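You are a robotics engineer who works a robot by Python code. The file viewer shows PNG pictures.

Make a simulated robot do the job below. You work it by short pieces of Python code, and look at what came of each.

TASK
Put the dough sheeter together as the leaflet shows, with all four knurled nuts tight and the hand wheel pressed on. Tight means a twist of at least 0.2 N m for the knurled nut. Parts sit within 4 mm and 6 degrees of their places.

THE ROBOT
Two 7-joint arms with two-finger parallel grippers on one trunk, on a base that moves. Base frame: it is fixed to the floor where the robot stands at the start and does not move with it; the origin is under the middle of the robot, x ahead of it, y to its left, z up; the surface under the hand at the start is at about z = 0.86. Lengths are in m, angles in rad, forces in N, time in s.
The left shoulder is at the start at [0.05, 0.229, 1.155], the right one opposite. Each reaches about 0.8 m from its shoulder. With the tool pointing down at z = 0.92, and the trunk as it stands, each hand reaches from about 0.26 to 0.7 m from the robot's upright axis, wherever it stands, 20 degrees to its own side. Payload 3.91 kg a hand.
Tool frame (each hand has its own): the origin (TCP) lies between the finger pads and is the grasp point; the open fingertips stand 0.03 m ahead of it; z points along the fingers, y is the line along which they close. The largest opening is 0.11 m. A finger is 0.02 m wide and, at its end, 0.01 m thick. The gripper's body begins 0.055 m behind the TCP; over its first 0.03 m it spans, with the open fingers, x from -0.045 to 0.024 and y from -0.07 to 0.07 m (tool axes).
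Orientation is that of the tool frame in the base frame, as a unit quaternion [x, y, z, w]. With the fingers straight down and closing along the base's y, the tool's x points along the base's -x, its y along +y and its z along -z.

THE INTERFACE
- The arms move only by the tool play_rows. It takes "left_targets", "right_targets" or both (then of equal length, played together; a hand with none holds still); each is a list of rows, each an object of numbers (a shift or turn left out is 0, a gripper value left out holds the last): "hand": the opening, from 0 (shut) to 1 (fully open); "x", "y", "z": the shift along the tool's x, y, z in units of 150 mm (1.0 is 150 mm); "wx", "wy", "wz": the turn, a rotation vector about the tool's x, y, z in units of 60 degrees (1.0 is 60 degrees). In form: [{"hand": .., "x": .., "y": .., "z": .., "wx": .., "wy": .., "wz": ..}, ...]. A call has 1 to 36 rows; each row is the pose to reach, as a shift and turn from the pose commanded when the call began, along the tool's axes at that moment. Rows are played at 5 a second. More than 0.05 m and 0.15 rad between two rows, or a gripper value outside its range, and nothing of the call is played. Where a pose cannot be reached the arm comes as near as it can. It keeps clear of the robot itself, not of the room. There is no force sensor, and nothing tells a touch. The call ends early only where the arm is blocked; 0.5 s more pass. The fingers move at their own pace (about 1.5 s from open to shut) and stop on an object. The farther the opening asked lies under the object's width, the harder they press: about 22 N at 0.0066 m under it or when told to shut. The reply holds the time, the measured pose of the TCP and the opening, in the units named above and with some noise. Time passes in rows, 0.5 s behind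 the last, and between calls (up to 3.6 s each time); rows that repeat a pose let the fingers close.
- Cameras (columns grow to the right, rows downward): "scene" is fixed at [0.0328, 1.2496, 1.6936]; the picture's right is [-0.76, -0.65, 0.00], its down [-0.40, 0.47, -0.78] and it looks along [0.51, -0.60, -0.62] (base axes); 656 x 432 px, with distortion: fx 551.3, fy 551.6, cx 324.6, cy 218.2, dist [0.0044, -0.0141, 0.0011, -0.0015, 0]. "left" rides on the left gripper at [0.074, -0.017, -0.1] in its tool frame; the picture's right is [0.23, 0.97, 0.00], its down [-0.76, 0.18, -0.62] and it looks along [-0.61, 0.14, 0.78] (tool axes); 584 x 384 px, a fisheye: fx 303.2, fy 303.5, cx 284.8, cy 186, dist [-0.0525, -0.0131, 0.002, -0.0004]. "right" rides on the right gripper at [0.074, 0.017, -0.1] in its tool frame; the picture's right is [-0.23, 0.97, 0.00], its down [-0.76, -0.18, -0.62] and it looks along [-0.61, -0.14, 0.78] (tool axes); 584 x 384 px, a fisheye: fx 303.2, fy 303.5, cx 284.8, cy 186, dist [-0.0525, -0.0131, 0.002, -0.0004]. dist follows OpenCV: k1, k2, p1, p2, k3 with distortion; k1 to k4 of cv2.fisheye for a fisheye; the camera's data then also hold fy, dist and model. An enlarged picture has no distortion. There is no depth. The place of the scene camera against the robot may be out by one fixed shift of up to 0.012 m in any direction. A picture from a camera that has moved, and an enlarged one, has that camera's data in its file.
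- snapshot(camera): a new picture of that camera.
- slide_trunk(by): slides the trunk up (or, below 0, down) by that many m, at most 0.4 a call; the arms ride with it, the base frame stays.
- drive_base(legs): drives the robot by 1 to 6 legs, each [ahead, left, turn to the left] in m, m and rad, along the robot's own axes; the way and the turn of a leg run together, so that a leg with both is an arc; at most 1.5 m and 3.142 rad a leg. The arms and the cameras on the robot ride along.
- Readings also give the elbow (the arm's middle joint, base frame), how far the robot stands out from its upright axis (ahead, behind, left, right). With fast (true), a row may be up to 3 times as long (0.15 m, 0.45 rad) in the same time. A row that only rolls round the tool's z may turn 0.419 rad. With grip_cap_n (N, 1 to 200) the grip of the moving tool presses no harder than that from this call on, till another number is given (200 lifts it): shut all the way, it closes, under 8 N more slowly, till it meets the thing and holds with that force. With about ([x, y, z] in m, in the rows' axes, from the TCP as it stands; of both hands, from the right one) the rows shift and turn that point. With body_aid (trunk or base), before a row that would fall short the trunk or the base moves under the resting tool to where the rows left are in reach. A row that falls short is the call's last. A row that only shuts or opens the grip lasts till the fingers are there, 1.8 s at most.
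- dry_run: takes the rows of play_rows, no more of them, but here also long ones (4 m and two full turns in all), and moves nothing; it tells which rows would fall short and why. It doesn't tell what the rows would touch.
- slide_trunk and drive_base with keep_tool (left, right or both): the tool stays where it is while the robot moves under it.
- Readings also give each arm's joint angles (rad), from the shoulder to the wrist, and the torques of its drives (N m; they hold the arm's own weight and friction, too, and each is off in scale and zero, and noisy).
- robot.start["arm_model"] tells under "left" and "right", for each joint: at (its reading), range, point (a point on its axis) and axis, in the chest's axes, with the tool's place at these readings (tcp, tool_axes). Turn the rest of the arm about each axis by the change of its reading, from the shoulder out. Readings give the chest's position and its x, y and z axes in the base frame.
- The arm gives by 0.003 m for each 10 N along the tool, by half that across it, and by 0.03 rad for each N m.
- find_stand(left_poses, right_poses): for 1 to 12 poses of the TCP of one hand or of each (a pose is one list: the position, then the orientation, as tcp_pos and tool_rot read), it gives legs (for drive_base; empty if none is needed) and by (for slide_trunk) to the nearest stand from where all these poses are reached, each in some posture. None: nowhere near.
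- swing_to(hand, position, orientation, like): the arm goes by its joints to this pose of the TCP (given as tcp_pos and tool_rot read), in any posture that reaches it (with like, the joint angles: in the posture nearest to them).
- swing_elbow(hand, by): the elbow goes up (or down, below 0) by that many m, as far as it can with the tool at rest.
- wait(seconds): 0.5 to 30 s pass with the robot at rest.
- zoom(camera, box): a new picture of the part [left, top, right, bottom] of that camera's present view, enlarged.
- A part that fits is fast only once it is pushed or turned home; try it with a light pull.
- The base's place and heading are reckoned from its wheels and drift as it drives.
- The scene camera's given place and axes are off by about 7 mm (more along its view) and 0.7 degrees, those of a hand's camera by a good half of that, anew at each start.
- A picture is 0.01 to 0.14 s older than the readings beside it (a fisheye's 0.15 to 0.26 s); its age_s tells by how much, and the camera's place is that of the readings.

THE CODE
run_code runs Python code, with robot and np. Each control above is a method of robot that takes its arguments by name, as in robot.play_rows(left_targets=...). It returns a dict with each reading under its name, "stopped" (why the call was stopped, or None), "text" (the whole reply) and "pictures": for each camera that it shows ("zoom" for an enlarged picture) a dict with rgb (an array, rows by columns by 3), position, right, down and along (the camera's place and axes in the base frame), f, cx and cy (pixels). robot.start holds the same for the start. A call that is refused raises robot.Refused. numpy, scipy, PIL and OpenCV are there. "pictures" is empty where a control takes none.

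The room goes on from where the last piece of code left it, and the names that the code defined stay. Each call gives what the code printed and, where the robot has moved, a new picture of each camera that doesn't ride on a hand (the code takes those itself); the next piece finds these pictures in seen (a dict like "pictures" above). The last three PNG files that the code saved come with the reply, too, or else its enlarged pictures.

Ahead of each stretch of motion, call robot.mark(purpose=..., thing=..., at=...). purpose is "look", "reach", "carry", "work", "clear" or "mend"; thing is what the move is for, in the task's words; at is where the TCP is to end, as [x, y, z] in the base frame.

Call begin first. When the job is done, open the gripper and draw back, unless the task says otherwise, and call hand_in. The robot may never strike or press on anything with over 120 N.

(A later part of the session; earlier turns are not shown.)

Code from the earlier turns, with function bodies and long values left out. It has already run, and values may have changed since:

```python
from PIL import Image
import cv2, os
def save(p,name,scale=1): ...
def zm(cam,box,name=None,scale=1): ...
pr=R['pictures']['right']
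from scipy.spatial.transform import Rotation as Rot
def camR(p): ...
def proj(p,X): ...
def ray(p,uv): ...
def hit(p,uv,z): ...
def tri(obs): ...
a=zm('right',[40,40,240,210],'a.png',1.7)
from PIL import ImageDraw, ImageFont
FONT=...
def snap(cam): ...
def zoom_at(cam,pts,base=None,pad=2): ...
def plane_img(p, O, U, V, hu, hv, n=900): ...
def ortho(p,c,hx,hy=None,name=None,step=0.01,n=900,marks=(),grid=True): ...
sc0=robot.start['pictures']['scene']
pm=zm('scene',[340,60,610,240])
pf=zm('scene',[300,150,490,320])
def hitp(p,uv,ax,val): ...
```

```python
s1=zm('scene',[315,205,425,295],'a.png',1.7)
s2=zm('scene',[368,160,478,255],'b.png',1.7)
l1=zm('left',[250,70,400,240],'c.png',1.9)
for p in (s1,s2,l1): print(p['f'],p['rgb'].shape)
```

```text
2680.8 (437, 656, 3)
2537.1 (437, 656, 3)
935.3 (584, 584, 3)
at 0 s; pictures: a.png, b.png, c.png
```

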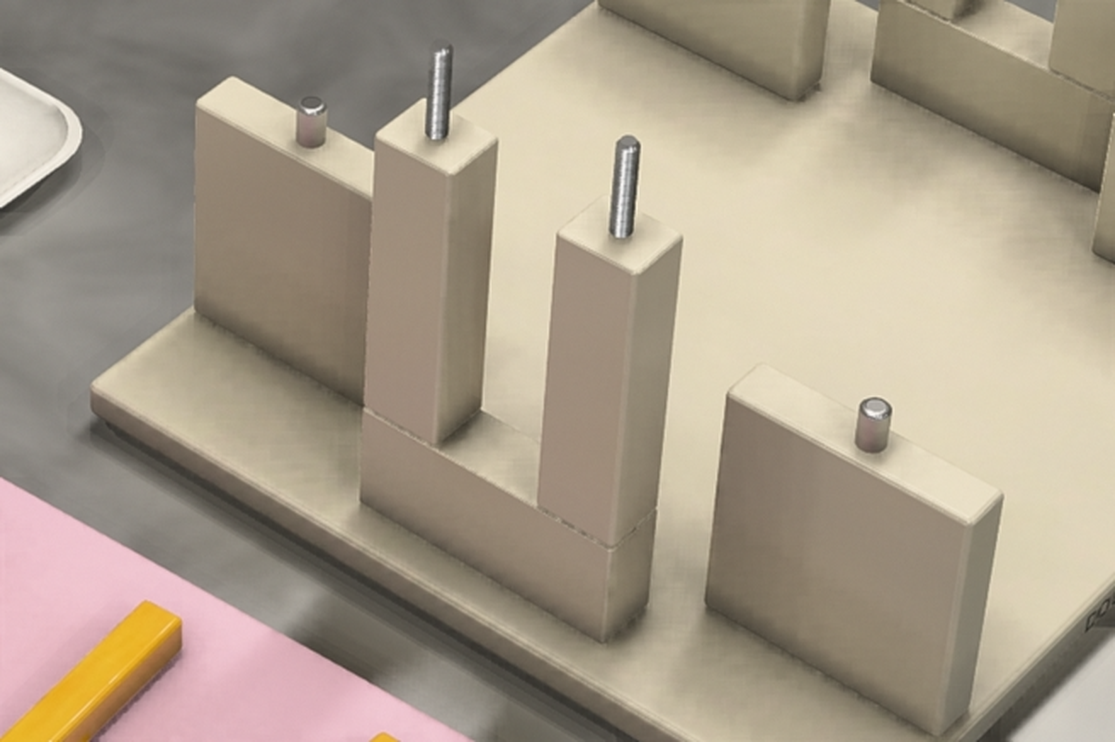

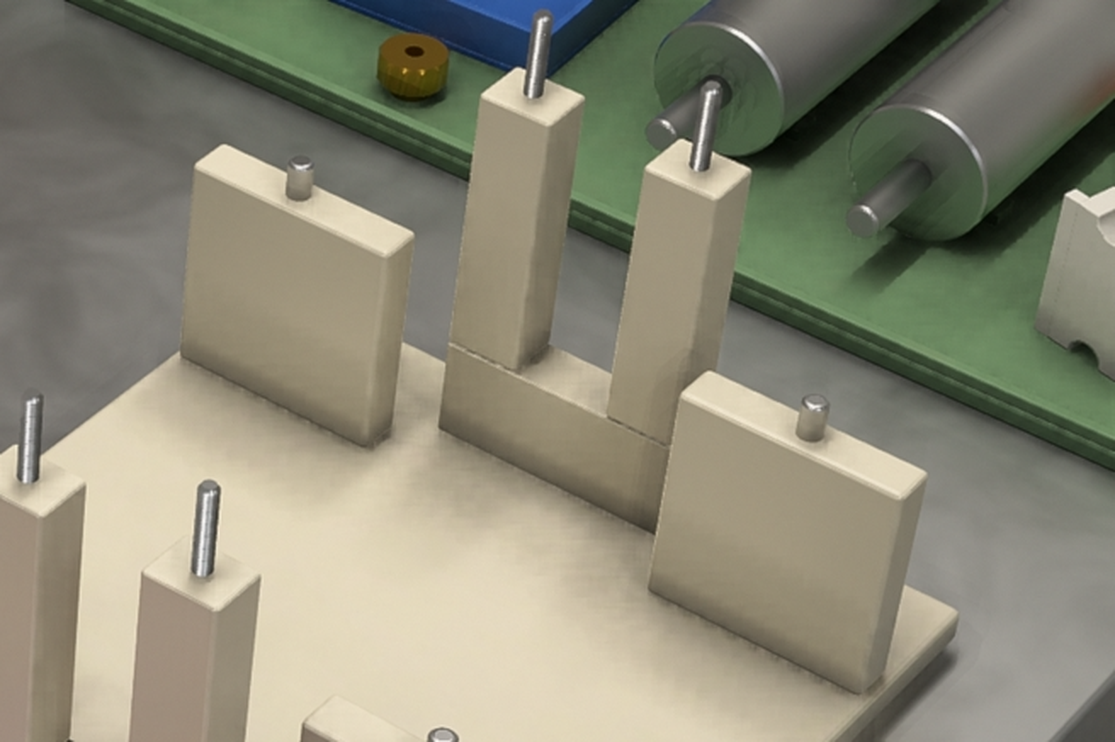

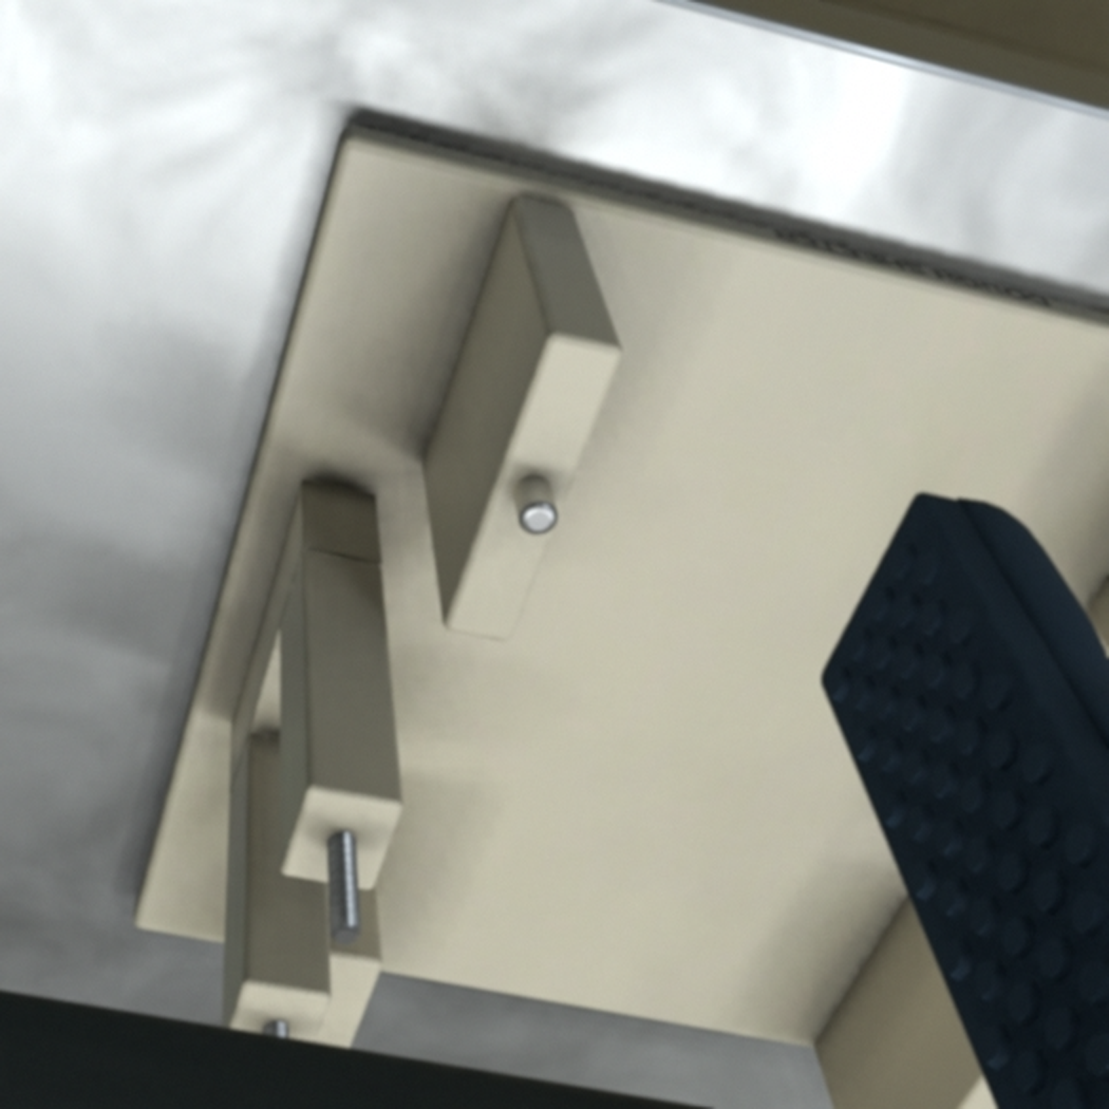

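```python
def px(uv,s): return ((uv[0]+.5)/s-.5,(uv[1]+.5)/s-.5)
S1=lambda *uv:(s1,px(uv,1.7)); S2=lambda *uv:(s2,px(uv,1.7)); L1=lambda *uv:(l1,px(uv,1.9))
for n,o in dict(pin=[S2(815,403),L1(538,516)],studtop=[S2(711,88),L1(346,932)],studbase=[S2(700,166),L1(342,838)],corner=[S2(957,611),L1(347,134)],
   wallc=[S2(928,470),L1(552,334)], wallc2=[S2(900,499),L1(620,349)],postc=[S2(752,168),L1(309,788)],postc2=[S2(717,199),L1(401,803)],farbase=[S2(534,93),L1(277,1026)]).items():
    print(n,*tri(o))
```

```text
pin [0.4239 0.3439 0.9573] [0.0075 0.0075]
studtop [0.486  0.3169 1.0221] [0.0056 0.0056]
studbase [0.4851 0.3165 0.9955] [0.0062 0.0062]
corner [0.3868 0.2963 0.8709] [0.0094 0.0094]
wallc [0.3897 0.3368 0.9471] [0.0081 0.0081]
wallc2 [0.3901 0.3514 0.9457] [0.008 0.008]
postc [0.4739 0.3067 0.9949] [0.0061 0.0061]
postc2 [0.4735 0.3262 0.9948] [0.0061 0.0061]
farbase [0.5421 0.3157 0.9958] [0.0053 0.0053]
at 0 s; pictures: none, as the robot has not moved
```

```python
for i in range(3):
    r=robot.snapshot(camera='left'); p=r['pictures']['left']; print(r.keys() if i==0 else '',p['position'],p['along'],p['right'])
DOWN=[0,1,0,0]
def P(x,y,z,q=DOWN): return [x,y,z]+list(q)
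for poses in ([P(0.80,0.14,0.89),P(0.515,0.32,1.05),P(0.515,0.54,1.05),P(0.42,-0.12,0.89)],
              [P(0.80,0.14,0.89),P(0.515,0.32,1.05),P(0.515,0.54,1.05)],
              [P(0.77,-0.2,0.9),P(0.62,0.43,1.05)],):
    print(robot.find_stand(left_poses=poses)['text'])
for poses in ([P(0.80,0.14,0.89),P(0.515,0.32,1.05),P(0.515,0.54,1.05),P(0.42,-0.35,0.89)],[P(0.77,-0.2,0.9),P(0.62,0.43,1.05)],[P(0.55,-0.36,0.89),P(0.515,0.32,1.05)]):
    print(robot.find_stand(right_poses=poses)['text'])
```

```text
dict_keys(['stopped', 'text', 'taken', 'pictures']) [0.2458 0.2493 1.2741] [ 0.6075  0.1413 -0.7817] [-0.2265  0.974   0.    ]
 [0.2458 0.2493 1.2741] [ 0.6075  0.1413 -0.7817] [-0.2265  0.974   0.    ]
 [0.2458 0.2493 1.2741] [ 0.6075  0.1413 -0.7817] [-0.2265  0.974   0.    ]
legs: [[0.15, -0.075, 0.0], [0.0, 0.0, -0.262]]
by: 0.0
legs: [[0.15, -0.075, 0.0], [0.0, 0.0, -0.262]]
by: 0.0
legs: [[0.15, 0.075, 0.0], [0.0, 0.0, -1.571]]
by: 0.0
legs: [[0.15, 0.075, 0.0], [0.0, 0.0, 1.571]]
by: 0.0
legs: [[0.15, 0.0, 0.0], [0.0, 0.0, 1.571]]
by: 0.0
legs: [[0.15, 0.15, 0.0], [0.0, 0.0, 0.262]]
by: 0.0
at 0 s; pictures: scene
```

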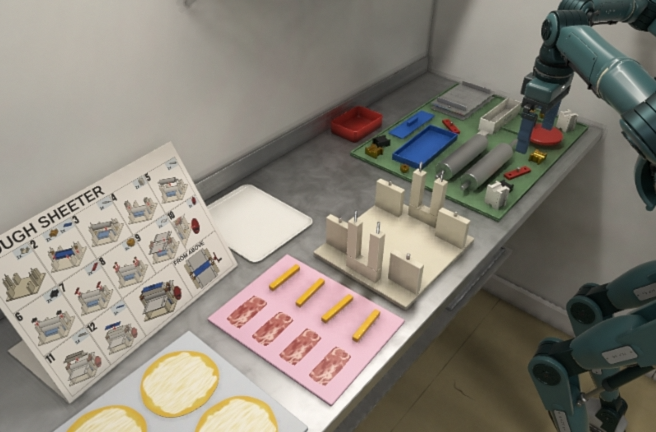

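```python
g=zm('scene',[490,55,600,160],'a.png',1.7)
zm('left',[130,0,500,140],'b.png',1.7)
zm('scene',[300,270,520,432],'c.png',1.5)
print(proj(sc0,[[0.15,0.28,0.86],[0.28,0.28,0.86],[0.15,0.28,1.15]]))
```

```text
[[581.9316 288.6179]
 [523.5436 261.1081]
 [629.1607 173.3102]]
at 0 s; pictures: a.png, b.png, c.png
```

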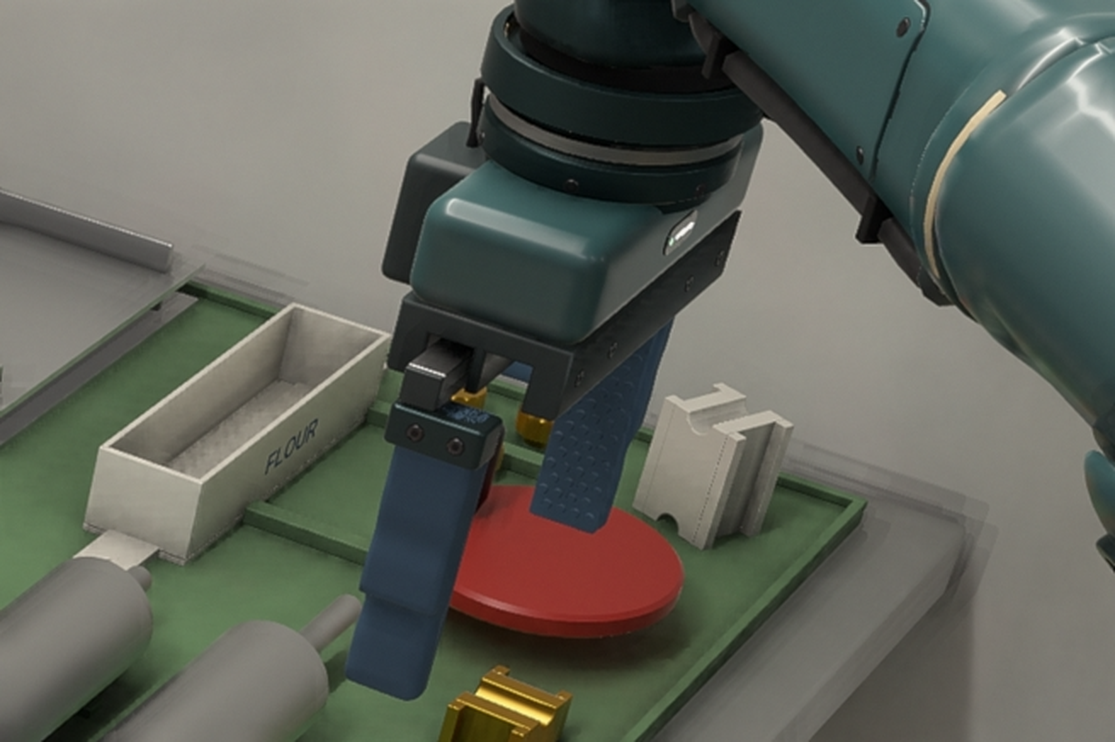

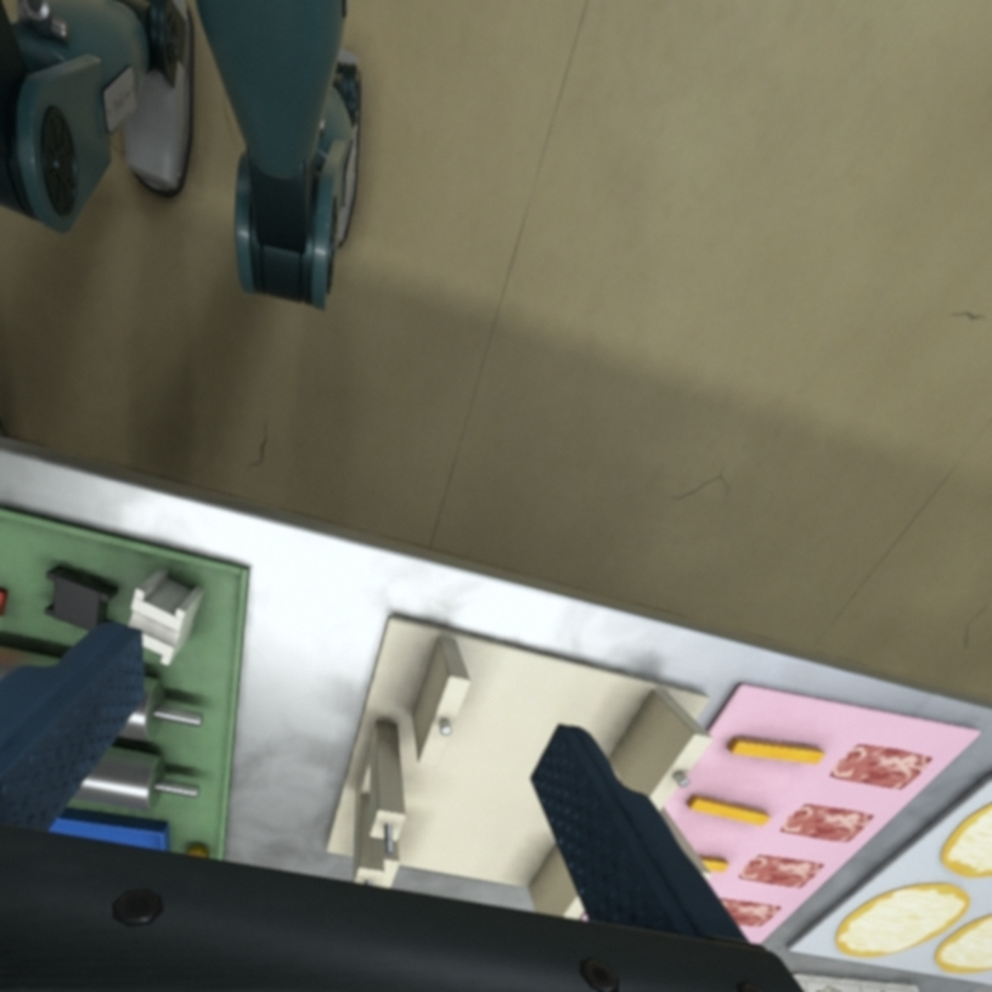

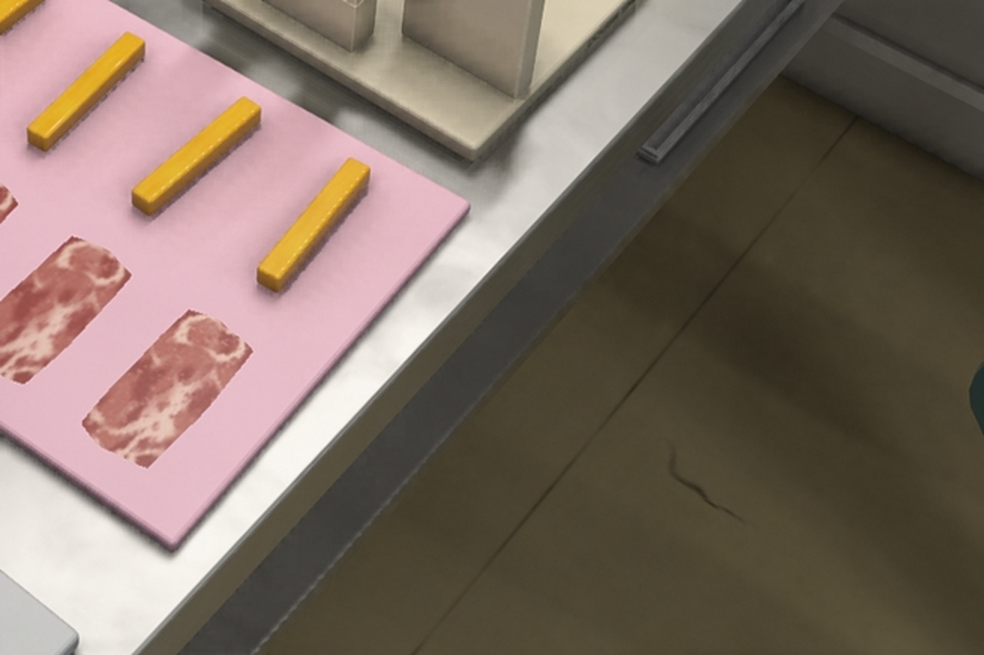

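```python
from scipy.optimize import least_squares
AM=robot.start['arm_model']
def fk(hand,q,full=False):
    m=AM[hand]; R=np.eye(3); t=np.zeros(3); pts=[]; axs=[]
    for i in range(7):
        a=np.array(m['axis'][i]); a=a/np.linalg.norm(a); p=np.array(m['point'][i])
        pts.append(R@p+t); axs.append(R@a)
        Ri=Rot.from_rotvec(a*(q[i]-m['at'][i])).as_matrix()
        t=R@(p-Ri@p)+t; R=R@Ri
    P_=R@np.array(m['tcp'])+t; Rt=R@np.array(m['tool_axes']).T
    return (P_,Rt,np.array(pts),np.array(axs)) if full else (P_,Rt)
def ik(hand,P_,Rt,q0,it=60):
    rg=np.array(AM[hand]['range']); q=np.array(q0,float); mid=rg.mean(1); hw=(rg[:,1]-rg[:,0])/2
    for k in range(it):
        p,R,pts,axs=fk(hand,q,True)
        e=np.r_[P_-p,0.3*Rot.from_matrix(Rt@R.T).as_rotvec()]
        J=np.r_[np.cross(axs,p-pts).T,0.3*axs.T]
        Jp=J.T@np.linalg.inv(J@J.T+1e-4*np.eye(6))
        g=-((q-mid)/hw)**5*0.15*(k<it-12)
        dq=Jp@e+(np.eye(7)-Jp@J)@g
        dq*=min(1,0.3/max(1e-9,abs(dq).max())); q=np.clip(q+dq,rg[:,0],rg[:,1])
    p,R,pts,axs=fk(hand,q,True)
    return q,np.linalg.norm(P_-p)+0.3*np.linalg.norm(Rot.from_matrix(Rt@R.T).as_rotvec()),pts
RD=np.diag([-1.,1,-1])
def Rz(a): return Rot.from_euler('z',a).as_matrix()
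def Rx(a): return Rot.from_euler('x',a).as_matrix()
def Ry(a): return Rot.from_euler('y',a).as_matrix()
def Rdown(yaw_deg): return Rz(np.radians(yaw_deg))@RD
tg={'brassA':(0.42,-0.125,0.905,90),'brassB':(0.76,0.15,0.905,0),'blackB':(0.79,0.11,0.905,90),'tray':(0.68,0.04,0.90,90),'rollL':(0.49,0.045,0.905,90),
'whiteA':(0.42,0.15,0.935,-17),'whiteB':(0.425,-0.345,0.935,-20),'blackA':(0.425,0.075,0.905,80),'strapA':(0.428,-0.015,0.9,70),'strapB':(0.68,-0.12,0.9,-30),
'nut':(0.55,-0.37,0.9,0),'table':(0.75,-0.2,0.92,0),'lid':(0.79,0,0.9,90),'flour':(0.595,-0.25,0.92,90),
'slotL':(0.514,0.535,0.95,0),'slotLhi':(0.514,0.535,1.09,0),'slotR':(0.514,0.316,0.95,0),'slotRhi':(0.514,0.316,1.09,0),'mid':(0.514,0.425,0.92,90),'midhi':(0.514,0.425,1.11,90),'tabfar':(0.62,0.50,0.99,0),'tabnear':(0.41,0.50,0.99,0)}
def evalstand(bx,by,th,cz=1.154,hand='right',names=None):
    Rb=Rz(th); 
    for n,(x,y,z,yaw) in tg.items():
        if names and n not in names: continue
        P_=Rb.T@(np.array([x,y,z])-[bx,by,cz]); Rt=Rb.T@Rdown(yaw)
        q,e,pts=ik(hand,P_,Rt,AM[hand]['at'])
        print('%-8s err %.4f'%(n,e),np.round(q,2),'elbow',np.round(Rb@pts[3]+[bx,by,cz],2))
evalstand(0.15,0.28,0.26)
```

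```text
brassA   err 0.3821 [ 0.83  2.25 -1.45  2.39 -1.61  0.92 -3.  ] elbow [ 0.2  -0.21  1.28]
brassB   err 0.0000 [ 1.51  0.73 -1.67  1.29 -1.58  1.43 -2.33] elbow [ 0.54 -0.05  1.14]
blackB   err 0.3184 [ 1.5   0.74 -1.64  1.13 -1.57  1.44 -3.  ] elbow [ 0.54 -0.05  1.13]
tray     err 0.2684 [ 1.56  1.17 -1.76  1.72 -1.61  1.38 -3.  ] elbow [ 0.46 -0.16  1.15]
rollL    err 0.1576 [ 1.32  1.55 -1.58  2.46 -1.78  1.41 -3.  ] elbow [ 0.36 -0.22  1.15]
whiteA   err 0.0968 [ 1.53  1.11 -1.7   2.51 -1.72  1.51 -1.02] elbow [ 0.48 -0.15  1.15]
whiteB   err 0.0461 [ 1.45  2.23 -1.64  1.62 -1.5   1.4  -3.  ] elbow [ 0.16 -0.22  1.17]
blackA   err 0.1448 [ 1.17  1.54 -1.52  2.51 -1.89  1.43 -3.  ] elbow [ 0.36 -0.22  1.14]
strapA   err 0.0733 [-0.28  2.48 -0.64  2.51 -1.9   0.33 -3.  ] elbow [ 0.39 -0.1   1.38]
strapB   err 0.0000 [ 1.34  1.43 -1.51  1.53 -1.6   1.4  -2.26] elbow [ 0.4  -0.21  1.14]
nut      err 0.1610 [ 1.59  1.8  -1.81  1.15 -1.49  1.37 -3.  ] elbow [ 0.29 -0.24  1.15]
table    err 0.0521 [ 1.43  1.21 -1.52  0.92 -1.56  1.48 -3.  ] elbow [ 0.45 -0.17  1.14]
lid      err 0.3840 [ 1.47  0.93 -1.62  1.1  -1.57  1.43 -3.  ] elbow [ 0.51 -0.11  1.13]
flour    err 0.5065 [ 1.51  1.76 -1.66  1.53 -1.55  1.42 -3.  ] elbow [ 0.3  -0.24  1.15]
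slotL    err 0.0000 [ 1.64 -0.23 -1.71  1.17 -1.45  1.45 -1.48] elbow [0.52 0.24 1.17]
slotLhi  err 0.0000 [ 1.97 -0.25 -1.68  1.07 -1.13  1.58 -1.57] elbow [0.5  0.24 1.27]
slotR    err 0.0000 [ 1.71  0.48 -1.77  2.03 -1.52  1.4  -1.34] elbow [0.56 0.02 1.19]
slotRhi  err 0.0000 [ 2.06  0.48 -1.69  1.95 -1.12  1.52 -1.45] elbow [0.53 0.02 1.29]
mid      err 0.0000 [ 1.61  0.12 -1.75  1.67 -1.55  1.39 -2.91] elbow [0.56 0.13 1.16]
midhi    err 0.0000 [ 1.91  0.12 -1.49  1.57 -1.23  1.69 -2.98] elbow [0.54 0.13 1.26]
tabfar   err 0.0000 [ 1.7  -0.15 -1.7   0.94 -1.38  1.53 -1.8 ] elbow [0.53 0.21 1.19]
tabnear  err 0.0000 [ 1.83 -0.2  -1.7   1.59 -1.32  1.4  -1.13] elbow [0.52 0.22 1.23]
at 0 s; pictures: none, as the robot has not moved
```

```python
def overlay(p,pts,name,scale=1,lines=(),labels=None):
    im=Image.fromarray(p['rgb']); im=im.resize((int(im.width*scale),int(im.height*scale)),Image.LANCZOS); d=ImageDraw.Draw(im)
    f=lambda X:(proj(p,X)+.5)*scale-.5
    if len(pts):
      for i,(u,v) in enumerate(f(pts)):
        d.line([(u-5,v),(u+5,v)],fill=(0,255,0)); d.line([(u,v-5),(u,v+5)],fill=(0,255,0))
        if labels: d.text((u+4,v+2),str(labels[i]),fill=(255,0,255),font=FONT)
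    for l in lines:
        d.line([tuple(a) for a in f(l)],fill=(255,0,255))
    im.save(name)
pts=[[x,y,0.86] for x in (0.05,0.1,0.15,0.2) for y in (-0.1,0,0.1)]
overlay(sc0,pts,'a.png',2,labels=['%.2f,%.1f'%(a[0],a[1]) for a in pts])
for n in tg:
    x,y,z,yaw=tg[n]
    if yaw>45: tg[n]=(x,y,z,yaw-180)
tg['nut']=(0.55,-0.37,0.9,-90); tg['whiteB']=(0.425,-0.345,0.935,-20)
evalstand(0.14,0.28,0.1)
```

```text
brassA   err 0.0000 [ 1.13  1.92 -1.47  2.31 -1.67  1.24 -1.06] elbow [ 0.16 -0.25  1.19]
brassB   err 0.0000 [ 1.51  0.41 -1.67  0.97 -1.55  1.44 -2.48] elbow [ 0.51 -0.02  1.13]
blackB   err 0.0000 [ 1.5   0.37 -1.66  0.74 -1.53  1.45 -1.1 ] elbow [ 0.52 -0.01  1.13]
tray     err 0.0000 [ 1.5   0.87 -1.67  1.51 -1.61  1.42 -0.83] elbow [ 0.45 -0.15  1.14]
rollL    err 0.0000 [ 1.4   1.26 -1.62  2.31 -1.75  1.45 -0.41] elbow [ 0.35 -0.22  1.13]
whiteA   err 0.0000 [ 1.61  0.88 -1.75  2.5  -1.67  1.46 -1.12] elbow [ 0.45 -0.15  1.16]
whiteB   err 0.0204 [ 1.3   1.96 -1.51  1.59 -1.47  1.37 -3.  ] elbow [ 0.15 -0.25  1.18]
blackA   err 0.0123 [ 1.38  1.24 -1.66  2.51 -1.82  1.47  0.01] elbow [ 0.36 -0.22  1.13]
strapA   err 0.0000 [ 1.21  1.61 -1.51  2.48 -1.8   1.38 -0.23] elbow [ 0.25 -0.25  1.15]
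strapB   err 0.0000 [ 1.44  1.11 -1.59  1.33 -1.59  1.43 -2.29] elbow [ 0.39 -0.2   1.13]
nut      err 0.0000 [ 1.3   1.51 -1.51  1.05 -1.48  1.38 -1.94] elbow [ 0.28 -0.25  1.14]
table    err 0.0896 [ 1.48  0.82 -1.55  0.56 -1.56  1.49 -3.  ] elbow [ 0.46 -0.13  1.13]
lid      err 0.0000 [ 1.48  0.56 -1.64  0.73 -1.54  1.44 -1.29] elbow [ 0.5  -0.06  1.13]
flour    err 0.0000 [ 1.39  1.46 -1.51  1.4  -1.57  1.45 -1.53] elbow [ 0.3  -0.24  1.15]
slotL    err 0.0480 [ 1.59 -0.4  -1.65  0.92 -1.5   1.51 -1.67] elbow [0.47 0.22 1.16]
slotLhi  err 0.0681 [ 1.95 -0.4  -1.62  0.8  -1.17  1.64 -1.75] elbow [0.46 0.22 1.26]
slotR    err 0.0000 [ 1.71  0.28 -1.76  1.86 -1.48  1.39 -1.49] elbow [0.52 0.02 1.19]
slotRhi  err 0.0000 [ 2.04  0.28 -1.69  1.77 -1.12  1.51 -1.59] elbow [0.49 0.02 1.29]
mid      err 0.0000 [ 1.62 -0.07 -1.76  1.48 -1.51  1.38  0.07] elbow [0.51 0.13 1.16]
midhi    err 0.0000 [ 2.08 -0.07 -1.69  1.37 -1.04  1.53 -0.07] elbow [0.48 0.13 1.3 ]
tabfar   err 0.0672 [ 1.65 -0.4  -1.62  0.51 -1.47  1.59 -2.06] elbow [0.47 0.22 1.17]
tabnear  err 0.0000 [ 1.81 -0.35 -1.67  1.44 -1.32  1.42 -1.28] elbow [0.48 0.21 1.22]
at 0 s; pictures: a.png
```

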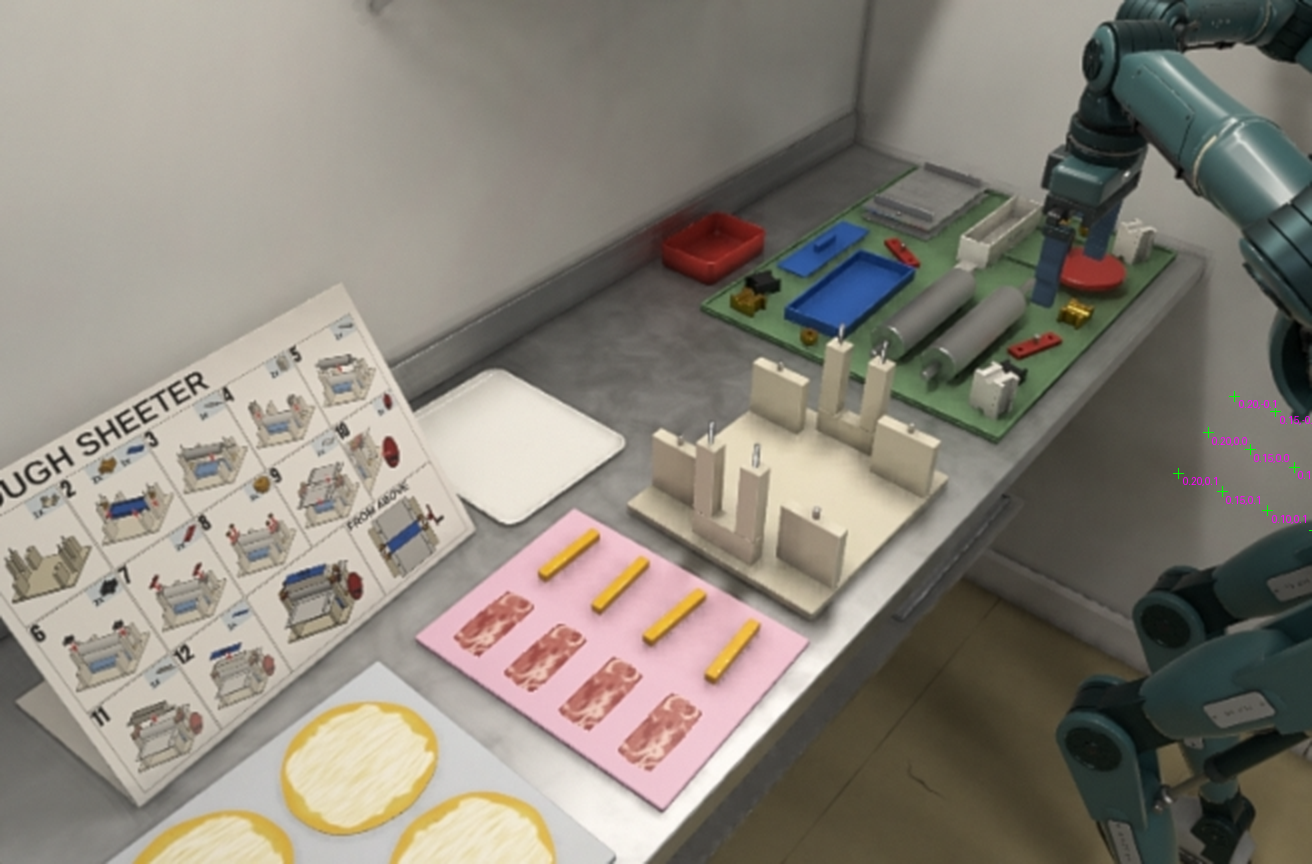

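```python
import pickle
SC=[]
for t in range(60,300,50):
    for l in range(300,560,75):
        SC.append(zm('scene',[l,t,l+108,t+72]))
R0=[];L0=[]
for t in range(0,200,60):
    for l in range(40,520,65):
        R0.append(zm('right',[l,t,l+90,t+90])); L0.append(zm('left',[l,t,l+90,t+90]))
print(len(SC),len(R0),SC[0]['f'],R0[5]['f'])
def best(tiles,X):
    b=None
    for p in tiles:
        if (np.array(X)-p['position'])@p['along']<=0: continue
        u,v=proj(p,X)[0]; H,W=p['rgb'].shape[:2]; m=min(u,v,W-u,H-v)/p['f']
        if b is None or m>b[0]: b=(m,p)
    return b[1]
evalstand(0.135,0.28,0.3,1.24)
```

```text
Traceback (most recent call last):
  File "code14", line 10, in <module>
    R0.append(zm('right',[l,t,l+90,t+90])); L0.append(zm('left',[l,t,l+90,t+90]))
              ~~^^^^^^^^^^^^^^^^^^^^^^^^^
  File "code2", line 3, in zm
    z=robot.zoom(camera=cam,box=list(box))
Refused: 585 is not a number from 0 to 584
at 0 s; pictures: 068_zoom.png, 069_zoom.png, 070_zoom.png
```

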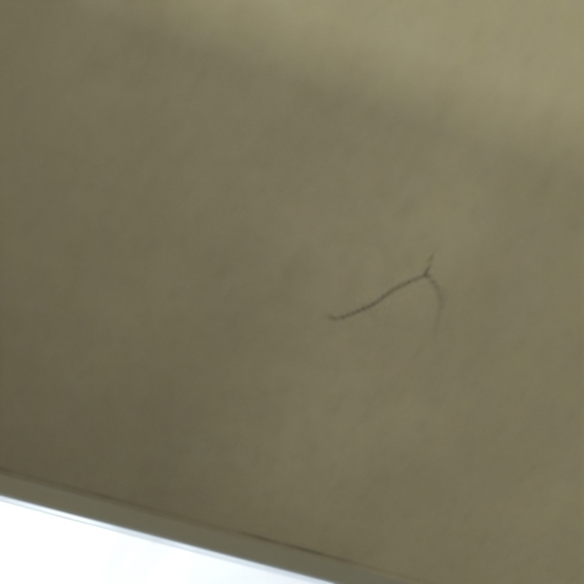

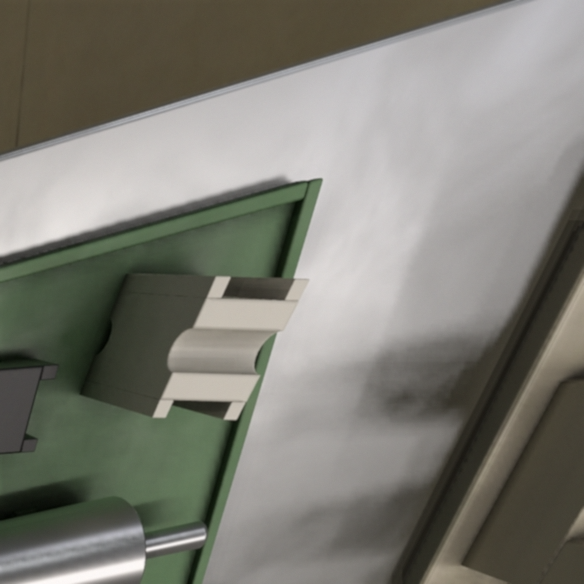

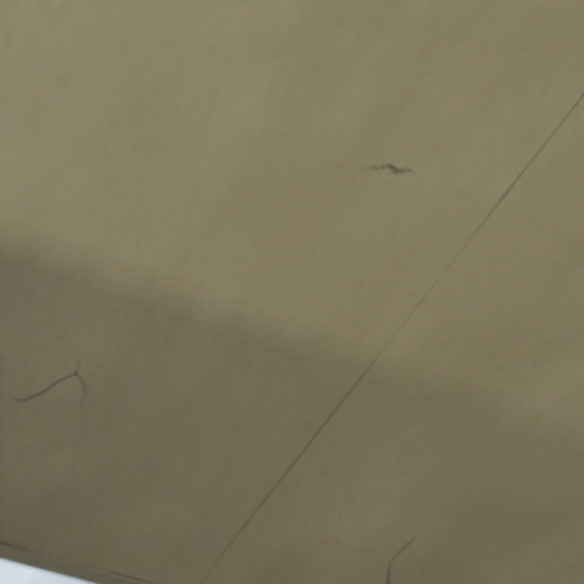

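```python
import time
t0=time.time()
def tiles(cam,ls=range(60,480,60),ts=range(0,190,60),w=80):
    return [zm(cam,[l,t,l+w,t+w]) for t in ts for l in ls]
R0=tiles('right',range(50,500,60)); L0=tiles('left',range(30,480,60))
print(time.time()-t0,len(SC),len(R0),SC[0]['f'],R0[5]['f'])
def best(tiles,X):
    b=None
    for p in tiles:
        if (np.array(X)-p['position'])@p['along']<=0: continue
        u,v=proj(p,X)[0]; H,W=p['rgb'].shape[:2]; m=min(u,v,W-u,H-v)/p['f']
        if b is None or m>b[0]: b=(m,p)
    return b[1]
evalstand(0.135,0.28,0.3,1.24)
save(best(SC,[0.46,-0.25,0.9]),'a.png',1.5)
```

```text
78.25450158119202 20 32 3343.3 1288.1
brassA   err 0.0000 [ 0.84  2.04 -1.72  2.25 -1.87  0.75 -0.96] elbow [ 0.25 -0.22  1.32]
brassB   err 0.0000 [ 1.33  0.71 -1.64  1.14 -1.65  1.29 -2.39] elbow [ 0.54 -0.03  1.18]
blackB   err 0.0000 [ 1.32  0.7  -1.61  0.96 -1.61  1.3  -1.  ] elbow [ 0.54 -0.03  1.18]
tray     err 0.0000 [ 1.22  1.14 -1.58  1.59 -1.73  1.25 -0.8 ] elbow [ 0.46 -0.14  1.19]
rollL    err 0.0000 [ 0.97  1.49 -1.56  2.32 -2.02  1.19 -0.36] elbow [ 0.38 -0.21  1.21]
whiteA   err 0.0203 [ 1.13  1.13 -1.7   2.51 -2.11  1.44 -1.08] elbow [ 0.46 -0.14  1.17]
whiteB   err 0.0495 [ 1.51  2.17 -1.93  1.52 -1.51  1.16 -3.  ] elbow [ 0.18 -0.23  1.24]
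blackA   err 0.0000 [ 0.87  1.45 -1.59  2.51 -2.22  1.25  0.08] elbow [ 0.38 -0.2   1.2 ]
strapA   err 0.0000 [ 0.81  1.77 -1.61  2.43 -2.14  0.97 -0.08] elbow [ 0.31 -0.23  1.27]
strapB   err 0.0000 [ 1.12  1.37 -1.52  1.38 -1.59  1.18 -2.3 ] elbow [ 0.41 -0.19  1.21]
nut      err 0.0000 [ 0.99  1.65 -1.73  0.97 -1.06  1.01 -2.11] elbow [ 0.34 -0.22  1.24]
table    err 0.0809 [ 1.17  1.13 -1.39  0.72 -1.54  1.32 -3.  ] elbow [ 0.46 -0.14  1.18]
lid      err 0.0000 [ 1.28  0.87 -1.58  0.91 -1.58  1.27 -1.23] elbow [ 0.51 -0.08  1.18]
flour    err 0.0000 [ 1.08  1.69 -1.59  1.4  -1.42  1.09 -1.59] elbow [ 0.33 -0.22  1.25]
slotL    err 0.0000 [ 1.43 -0.19 -1.73  1.12 -1.64  1.39 -1.51] elbow [0.51 0.24 1.19]
slotLhi  err 0.0000 [ 1.77 -0.18 -1.7   1.17 -1.32  1.49 -1.52] elbow [0.51 0.23 1.3 ]
slotR    err 0.0000 [ 1.47  0.52 -1.79  1.97 -1.76  1.36 -1.36] elbow [0.56 0.03 1.21]
slotRhi  err 0.0000 [ 1.85  0.54 -1.74  2.02 -1.37  1.45 -1.39] elbow [0.55 0.02 1.31]
mid      err 0.0000 [ 1.42  0.16 -1.8   1.59 -1.73  1.32  0.19] elbow [0.55 0.14 1.19]
midhi    err 0.0000 [ 1.89  0.18 -1.75  1.66 -1.26  1.43  0.16] elbow [0.54 0.13 1.33]
tabfar   err 0.0000 [ 1.51 -0.11 -1.7   0.91 -1.54  1.44 -1.82] elbow [0.53 0.22 1.22]
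tabnear  err 0.0000 [ 1.58 -0.14 -1.76  1.58 -1.57  1.38 -1.11] elbow [0.52 0.23 1.24]
at 0 s; pictures: a.png
```

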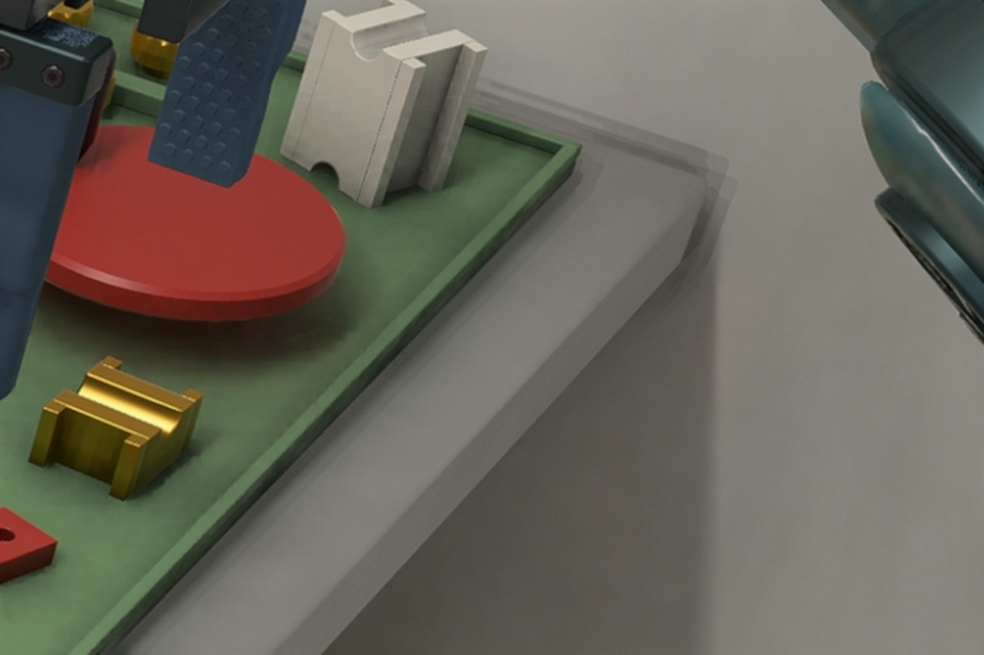

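```python
ST={}
def upd(r):
    for k,v in r.items():
        if k not in('text','pictures'): ST[k]=v
    return r
upd(robot.start)
robot.mark(purpose='reach',thing='brass bearing block',at=[0.41,-0.07,1.21])
r=upd(robot.slide_trunk(by=0.11)); print(r['text'])
pr1=snap('right'); pl1=snap('left')
print(pr1['position'],pr1['along'],pr1['right']); print(pl1['position'],pl1['along'],pl1['right'])
save(pr1,'a.png',2)
```

```text
t: 1.9
left_tcp_pos: [0.3205, 0.2667, 1.2854]
left_tool_rot: [-0.001, 1.0, 0.0, 0.0]
left_finger_gap: 0.1099
left_joint angles: [-0.171, 2.213, 0.665, 2.077, -0.813, 1.593, -2.349]
left_joint torques: [4.76, 7.36, 4.54, -3.67, 0.14, 0.06, -0.01]
left_elbow: [0.101, 0.4703, 1.4532]
right_tcp_pos: [0.4103, -0.0709, 1.213]
right_tool_rot: [0.0, 1.0, 0.0, 0.0]
right_finger_gap: 0.11
right_joint angles: [1.892, 0.478, -1.511, 1.77, -1.248, 1.714, -1.817]
right_joint torques: [13.35, 0.11, 5.54, -1.52, 0.3, -0.03, -0.14]
right_elbow: [0.3187, -0.3544, 1.3539]
trunk travel left (down, up): [-0.485, 0.018]
robot x, y, heading: [-0.001, -0.0027, -0.001]
stands out: [0.456, 0.295, 0.544, 0.411]
chest position: [0.001, 0.0007, 1.2639]
chest axes: [[1.0, 0.0, -0.0002], [0.0, 1.0, 0.0], [0.0002, 0.0, 1.0]]
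[ 0.3365 -0.0558  1.3136] [ 0.608  -0.1431 -0.7809] [ 0.2273  0.9738 -0.0015]
[0.2474 0.2496 1.3847] [ 0.6063  0.142  -0.7825] [-0.2271  0.9739  0.0008]
at 2 s; pictures: scene, a.png
```

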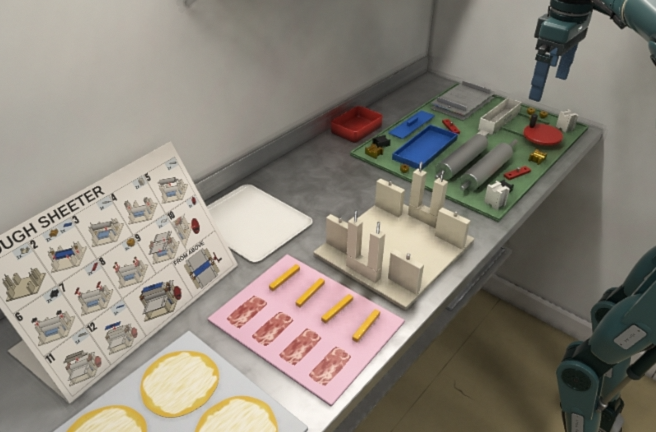

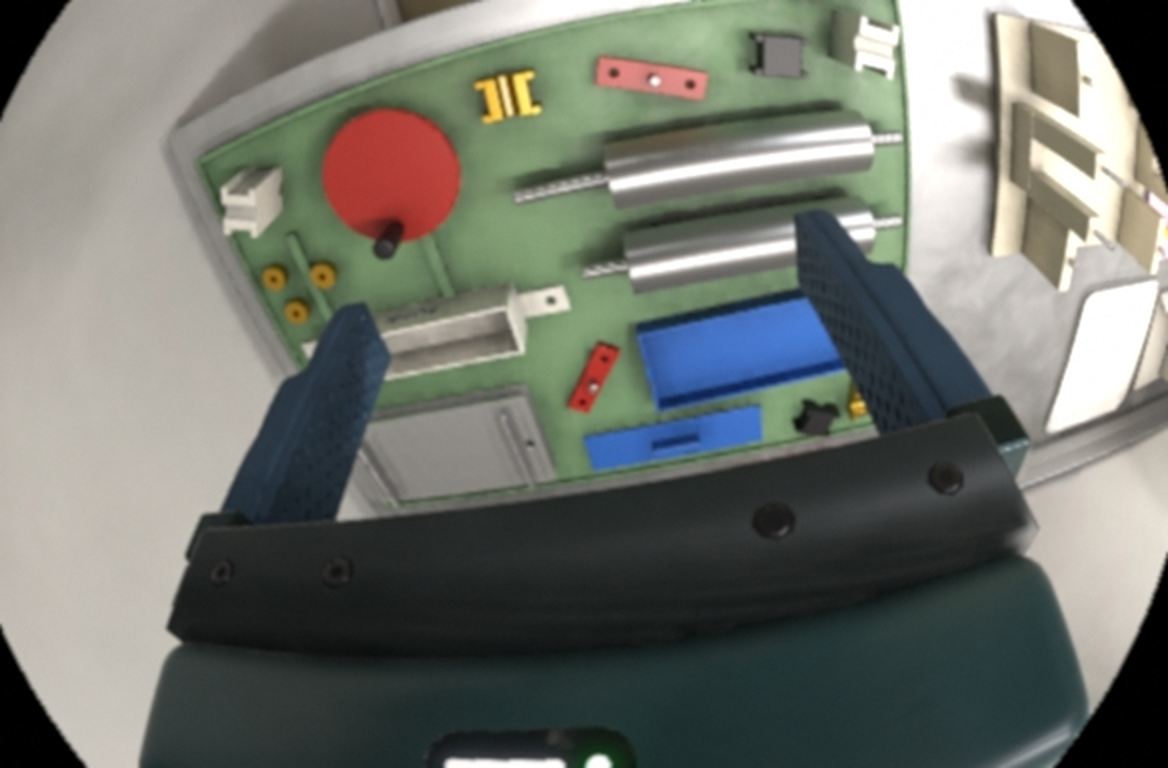

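```python
R1=tiles('right',range(90,510,60),range(0,190,60))
SC2=[zm('scene',[l,t,l+108,t+72]) for t in (70,110) for l in (420,490)]
L1t=tiles('left',range(210,420,60),range(50,180,60))
robot.mark(purpose='reach',thing='brass bearing block',at=[0.533,0.327,1.21])
r=upd(robot.drive_base(legs=[[0.1617,0.2568,0.3]])); print(r['text'])
pr2=snap('right'); pl2=snap('left')
save(pr2,'a.png',2); save(pl2,'b.png',1.5)
save(best(SC2,[0.5,-0.28,0.9]),'c.png',1.5)
```

```text
t: 4.9
left_tcp_pos: [0.3506, 0.6238, 1.2841]
left_tool_rot: [-0.148, 0.989, 0.0, 0.001]
left_finger_gap: 0.1099
left_joint angles: [-0.171, 2.213, 0.665, 2.075, -0.813, 1.593, -2.351]
left_joint torques: [4.55, 7.02, 4.39, -3.52, 0.03, 0.0, 0.07]
left_elbow: [0.0781, 0.7556, 1.45]
right_tcp_pos: [0.537, 0.3275, 1.2135]
right_tool_rot: [-0.147, 0.989, 0.0, 0.0]
right_finger_gap: 0.11
right_joint angles: [1.892, 0.478, -1.511, 1.77, -1.248, 1.714, -1.819]
right_joint torques: [12.73, 0.88, 5.43, -0.97, 0.2, -0.19, -0.08]
right_elbow: [0.5304, 0.0294, 1.3547]
trunk travel left (down, up): [-0.483, 0.02]
robot x, y, heading: [0.1225, 0.2791, 0.293]
stands out: [0.455, 0.295, 0.543, 0.411]
chest position: [0.1229, 0.2766, 1.2634]
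chest axes: [[0.9568, 0.2907, 0.0004], [-0.2907, 0.9568, 0.0008], [-0.0001, -0.0008, 1.0]]
at 5 s; pictures: scene, a.png, b.png, c.png
```

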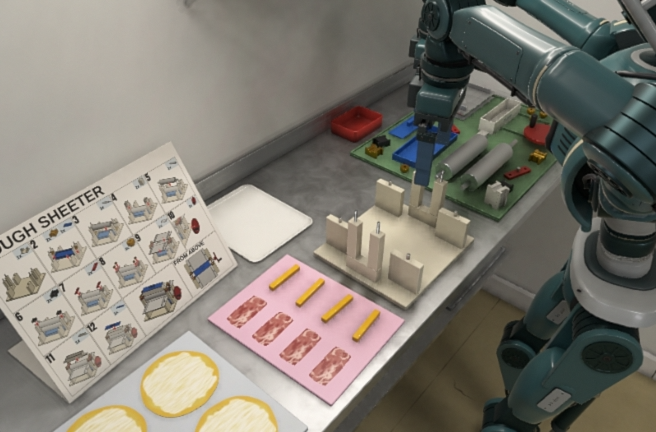

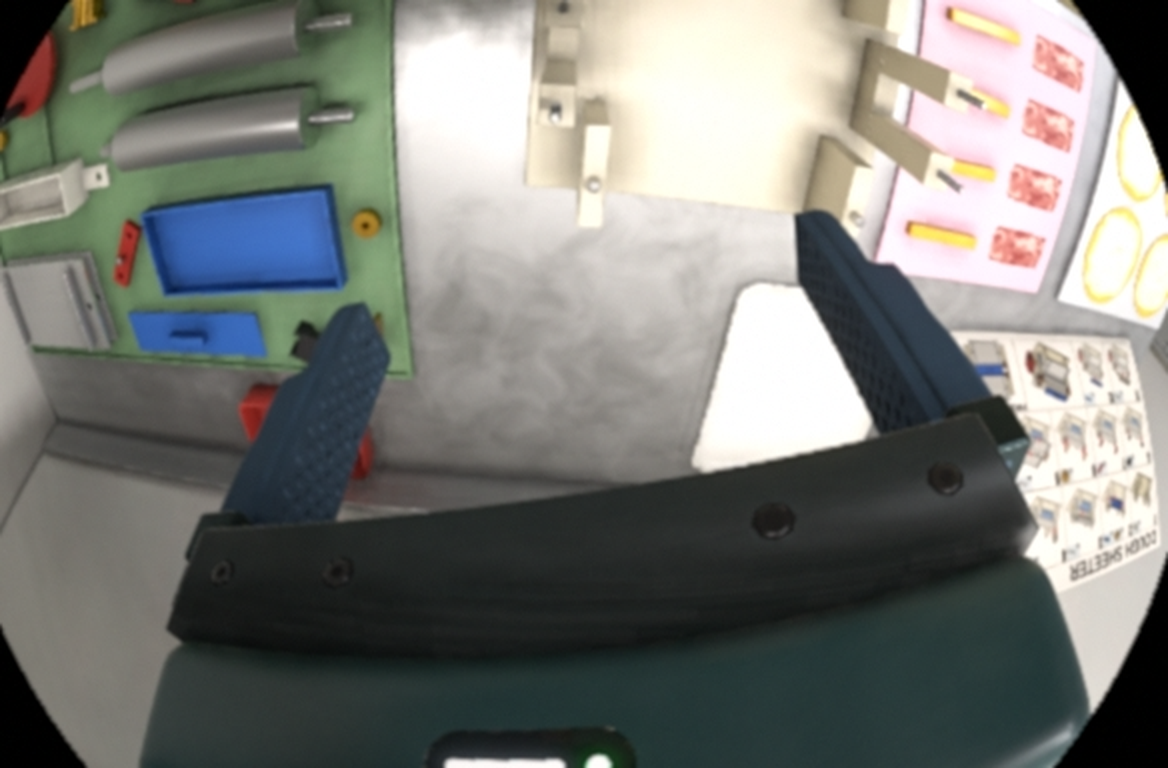

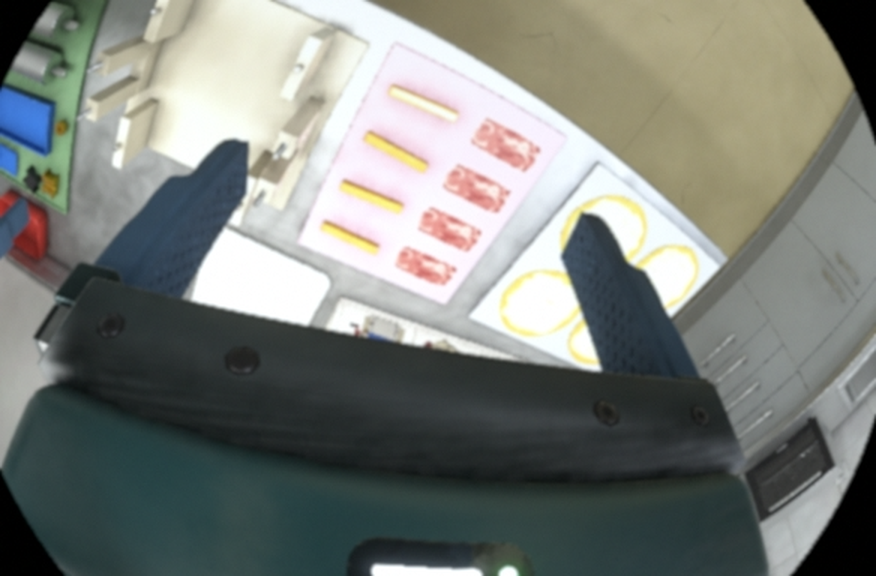

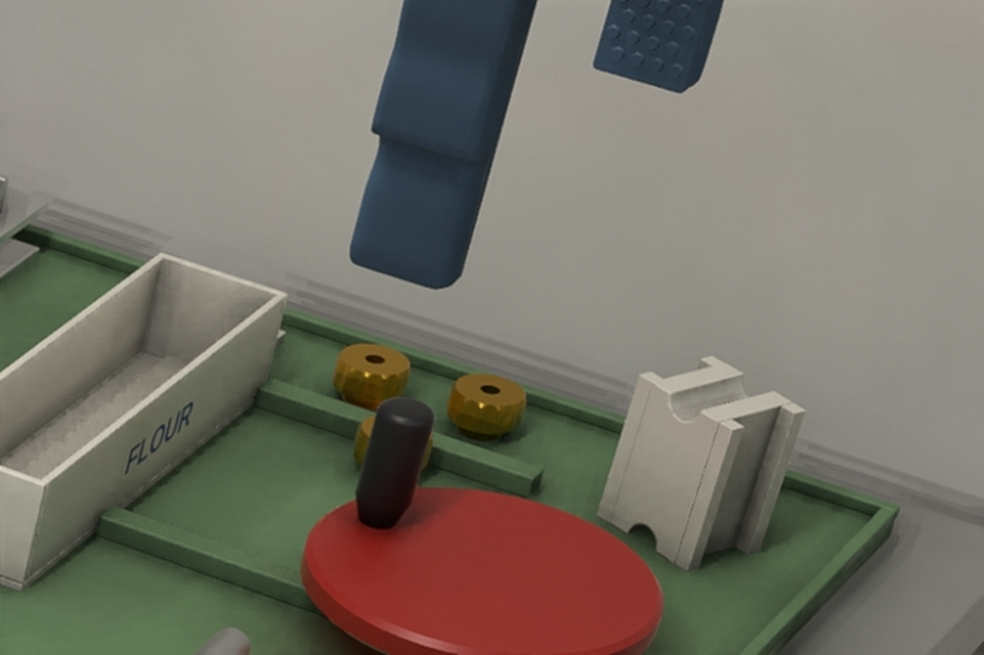

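```python
R2=tiles('right',range(10,490,60),range(0,130,60))
L2=tiles('left',range(10,240,50),range(0,110,50),70)
VIEWS={'SC':SC2+[p for p in SC],'R0':R0,'R1':R1,'L0':L0,'L1':L1t,'R2':R2,'L2':L2}
def sheet(items,name,half=0.012,n=200,cols=6):
    # items: (label,picture,X) ; top-down patches, x up, y left
    rows=(len(items)+cols-1)//cols; im=Image.new('RGB',(cols*n,rows*n))
    for i,(lab,p,X) in enumerate(items):
        a,s=plane_img(p,X,[0,-1,0],[-1,0,0],half,half,n+0.01); a=Image.fromarray(a[:n,:n]); d=ImageDraw.Draw(a)
        c=n/2-.5
        for q in ([(c,0),(c,10)],[(c,n-10),(c,n)],[(0,c),(10,c)],[(n-10,c),(n,c)],[(c-2,c),(c+2,c)],[(c,c-2),(c,c+2)]): d.line(q,fill=(0,255,0))
        d.text((2,2),'%d %s'%(i,lab),fill=(255,0,255),font=FONT); im.paste(a,((i%cols)*n,(i//cols)*n))
    im.save(name)
def mosaic(tl,c,hx,hy=None,name=None,step=0.01,n=1000,marks=(),grid=True,fix=None):
    hy=hy or hx; acc=None
    s=2*max(hx,hy)/n; nu=int(2*hy/s); nv=int(2*hx/s)
    uu,vv=np.meshgrid((np.arange(nu)+.5)*s-hy,(np.arange(nv)+.5)*s-hx)
    X=(np.array(c)+uu[...,None]*np.array([0,-1,0])+vv[...,None]*np.array([-1,0,0])).reshape(-1,3)
    out=np.zeros((nv,nu,3),np.uint8); bm=np.zeros((nv,nu))
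    for p in tl:
        if fix: p=fix(p)
        uv=proj(p,X).reshape(nv,nu,2).astype(np.float32); H,W=p['rgb'].shape[:2]
        m=np.minimum(np.minimum(uv[...,0],W-1-uv[...,0]),np.minimum(uv[...,1],H-1-uv[...,1]))
        k=m>bm
        if k.any(): out[k]=cv2.remap(p['rgb'],uv[...,0],uv[...,1],cv2.INTER_CUBIC)[k]; bm[k]=m[k]
    im=Image.fromarray(out); d=ImageDraw.Draw(im,'RGBA')
    f=lambda x,y:((c[1]+hy-y)/s-.5,(c[0]+hx-x)/s-.5)
    for x in np.arange(np.ceil((c[0]-hx)/step)*step,c[0]+hx,step):
        v=f(x,0)[1]; d.line([(0,v),(im.width if grid else 12,v)],fill=(0,255,255,70 if grid else 255)); d.text((2,v),'%.3f'%x,fill=(255,0,255,255),font=FONT)
    for y in np.arange(np.ceil((c[1]-hy)/step)*step,c[1]+hy,step):
        u=f(0,y)[0]; d.line([(u,0),(u,im.height if grid else 12)],fill=(0,255,255,70 if grid else 255)); d.text((u+2,2),'%.3f'%y,fill=(255,0,255,255),font=FONT)
    for m in marks:
        u,v=f(m[0],m[1]); d.line([(u-6,v),(u+6,v)],fill=(0,255,0,255)); d.line([(u,v-6),(u,v+6)],fill=(0,255,0,255))
    if name: im.save(name)
    return lambda u,v:np.array([c[0]+hx-(v+.5)*s,c[1]+hy-(u+.5)*s,c[2]])
mR1=mosaic(R1,[0.6,-0.1,0.88],0.25,0.33,'a.png',0.05,1320)
mR2=mosaic(R2,[0.62,0.2,0.88],0.25,0.45,'b.png',0.05,1350)
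```

```text
at 5 s; pictures: a.png, b.png
```

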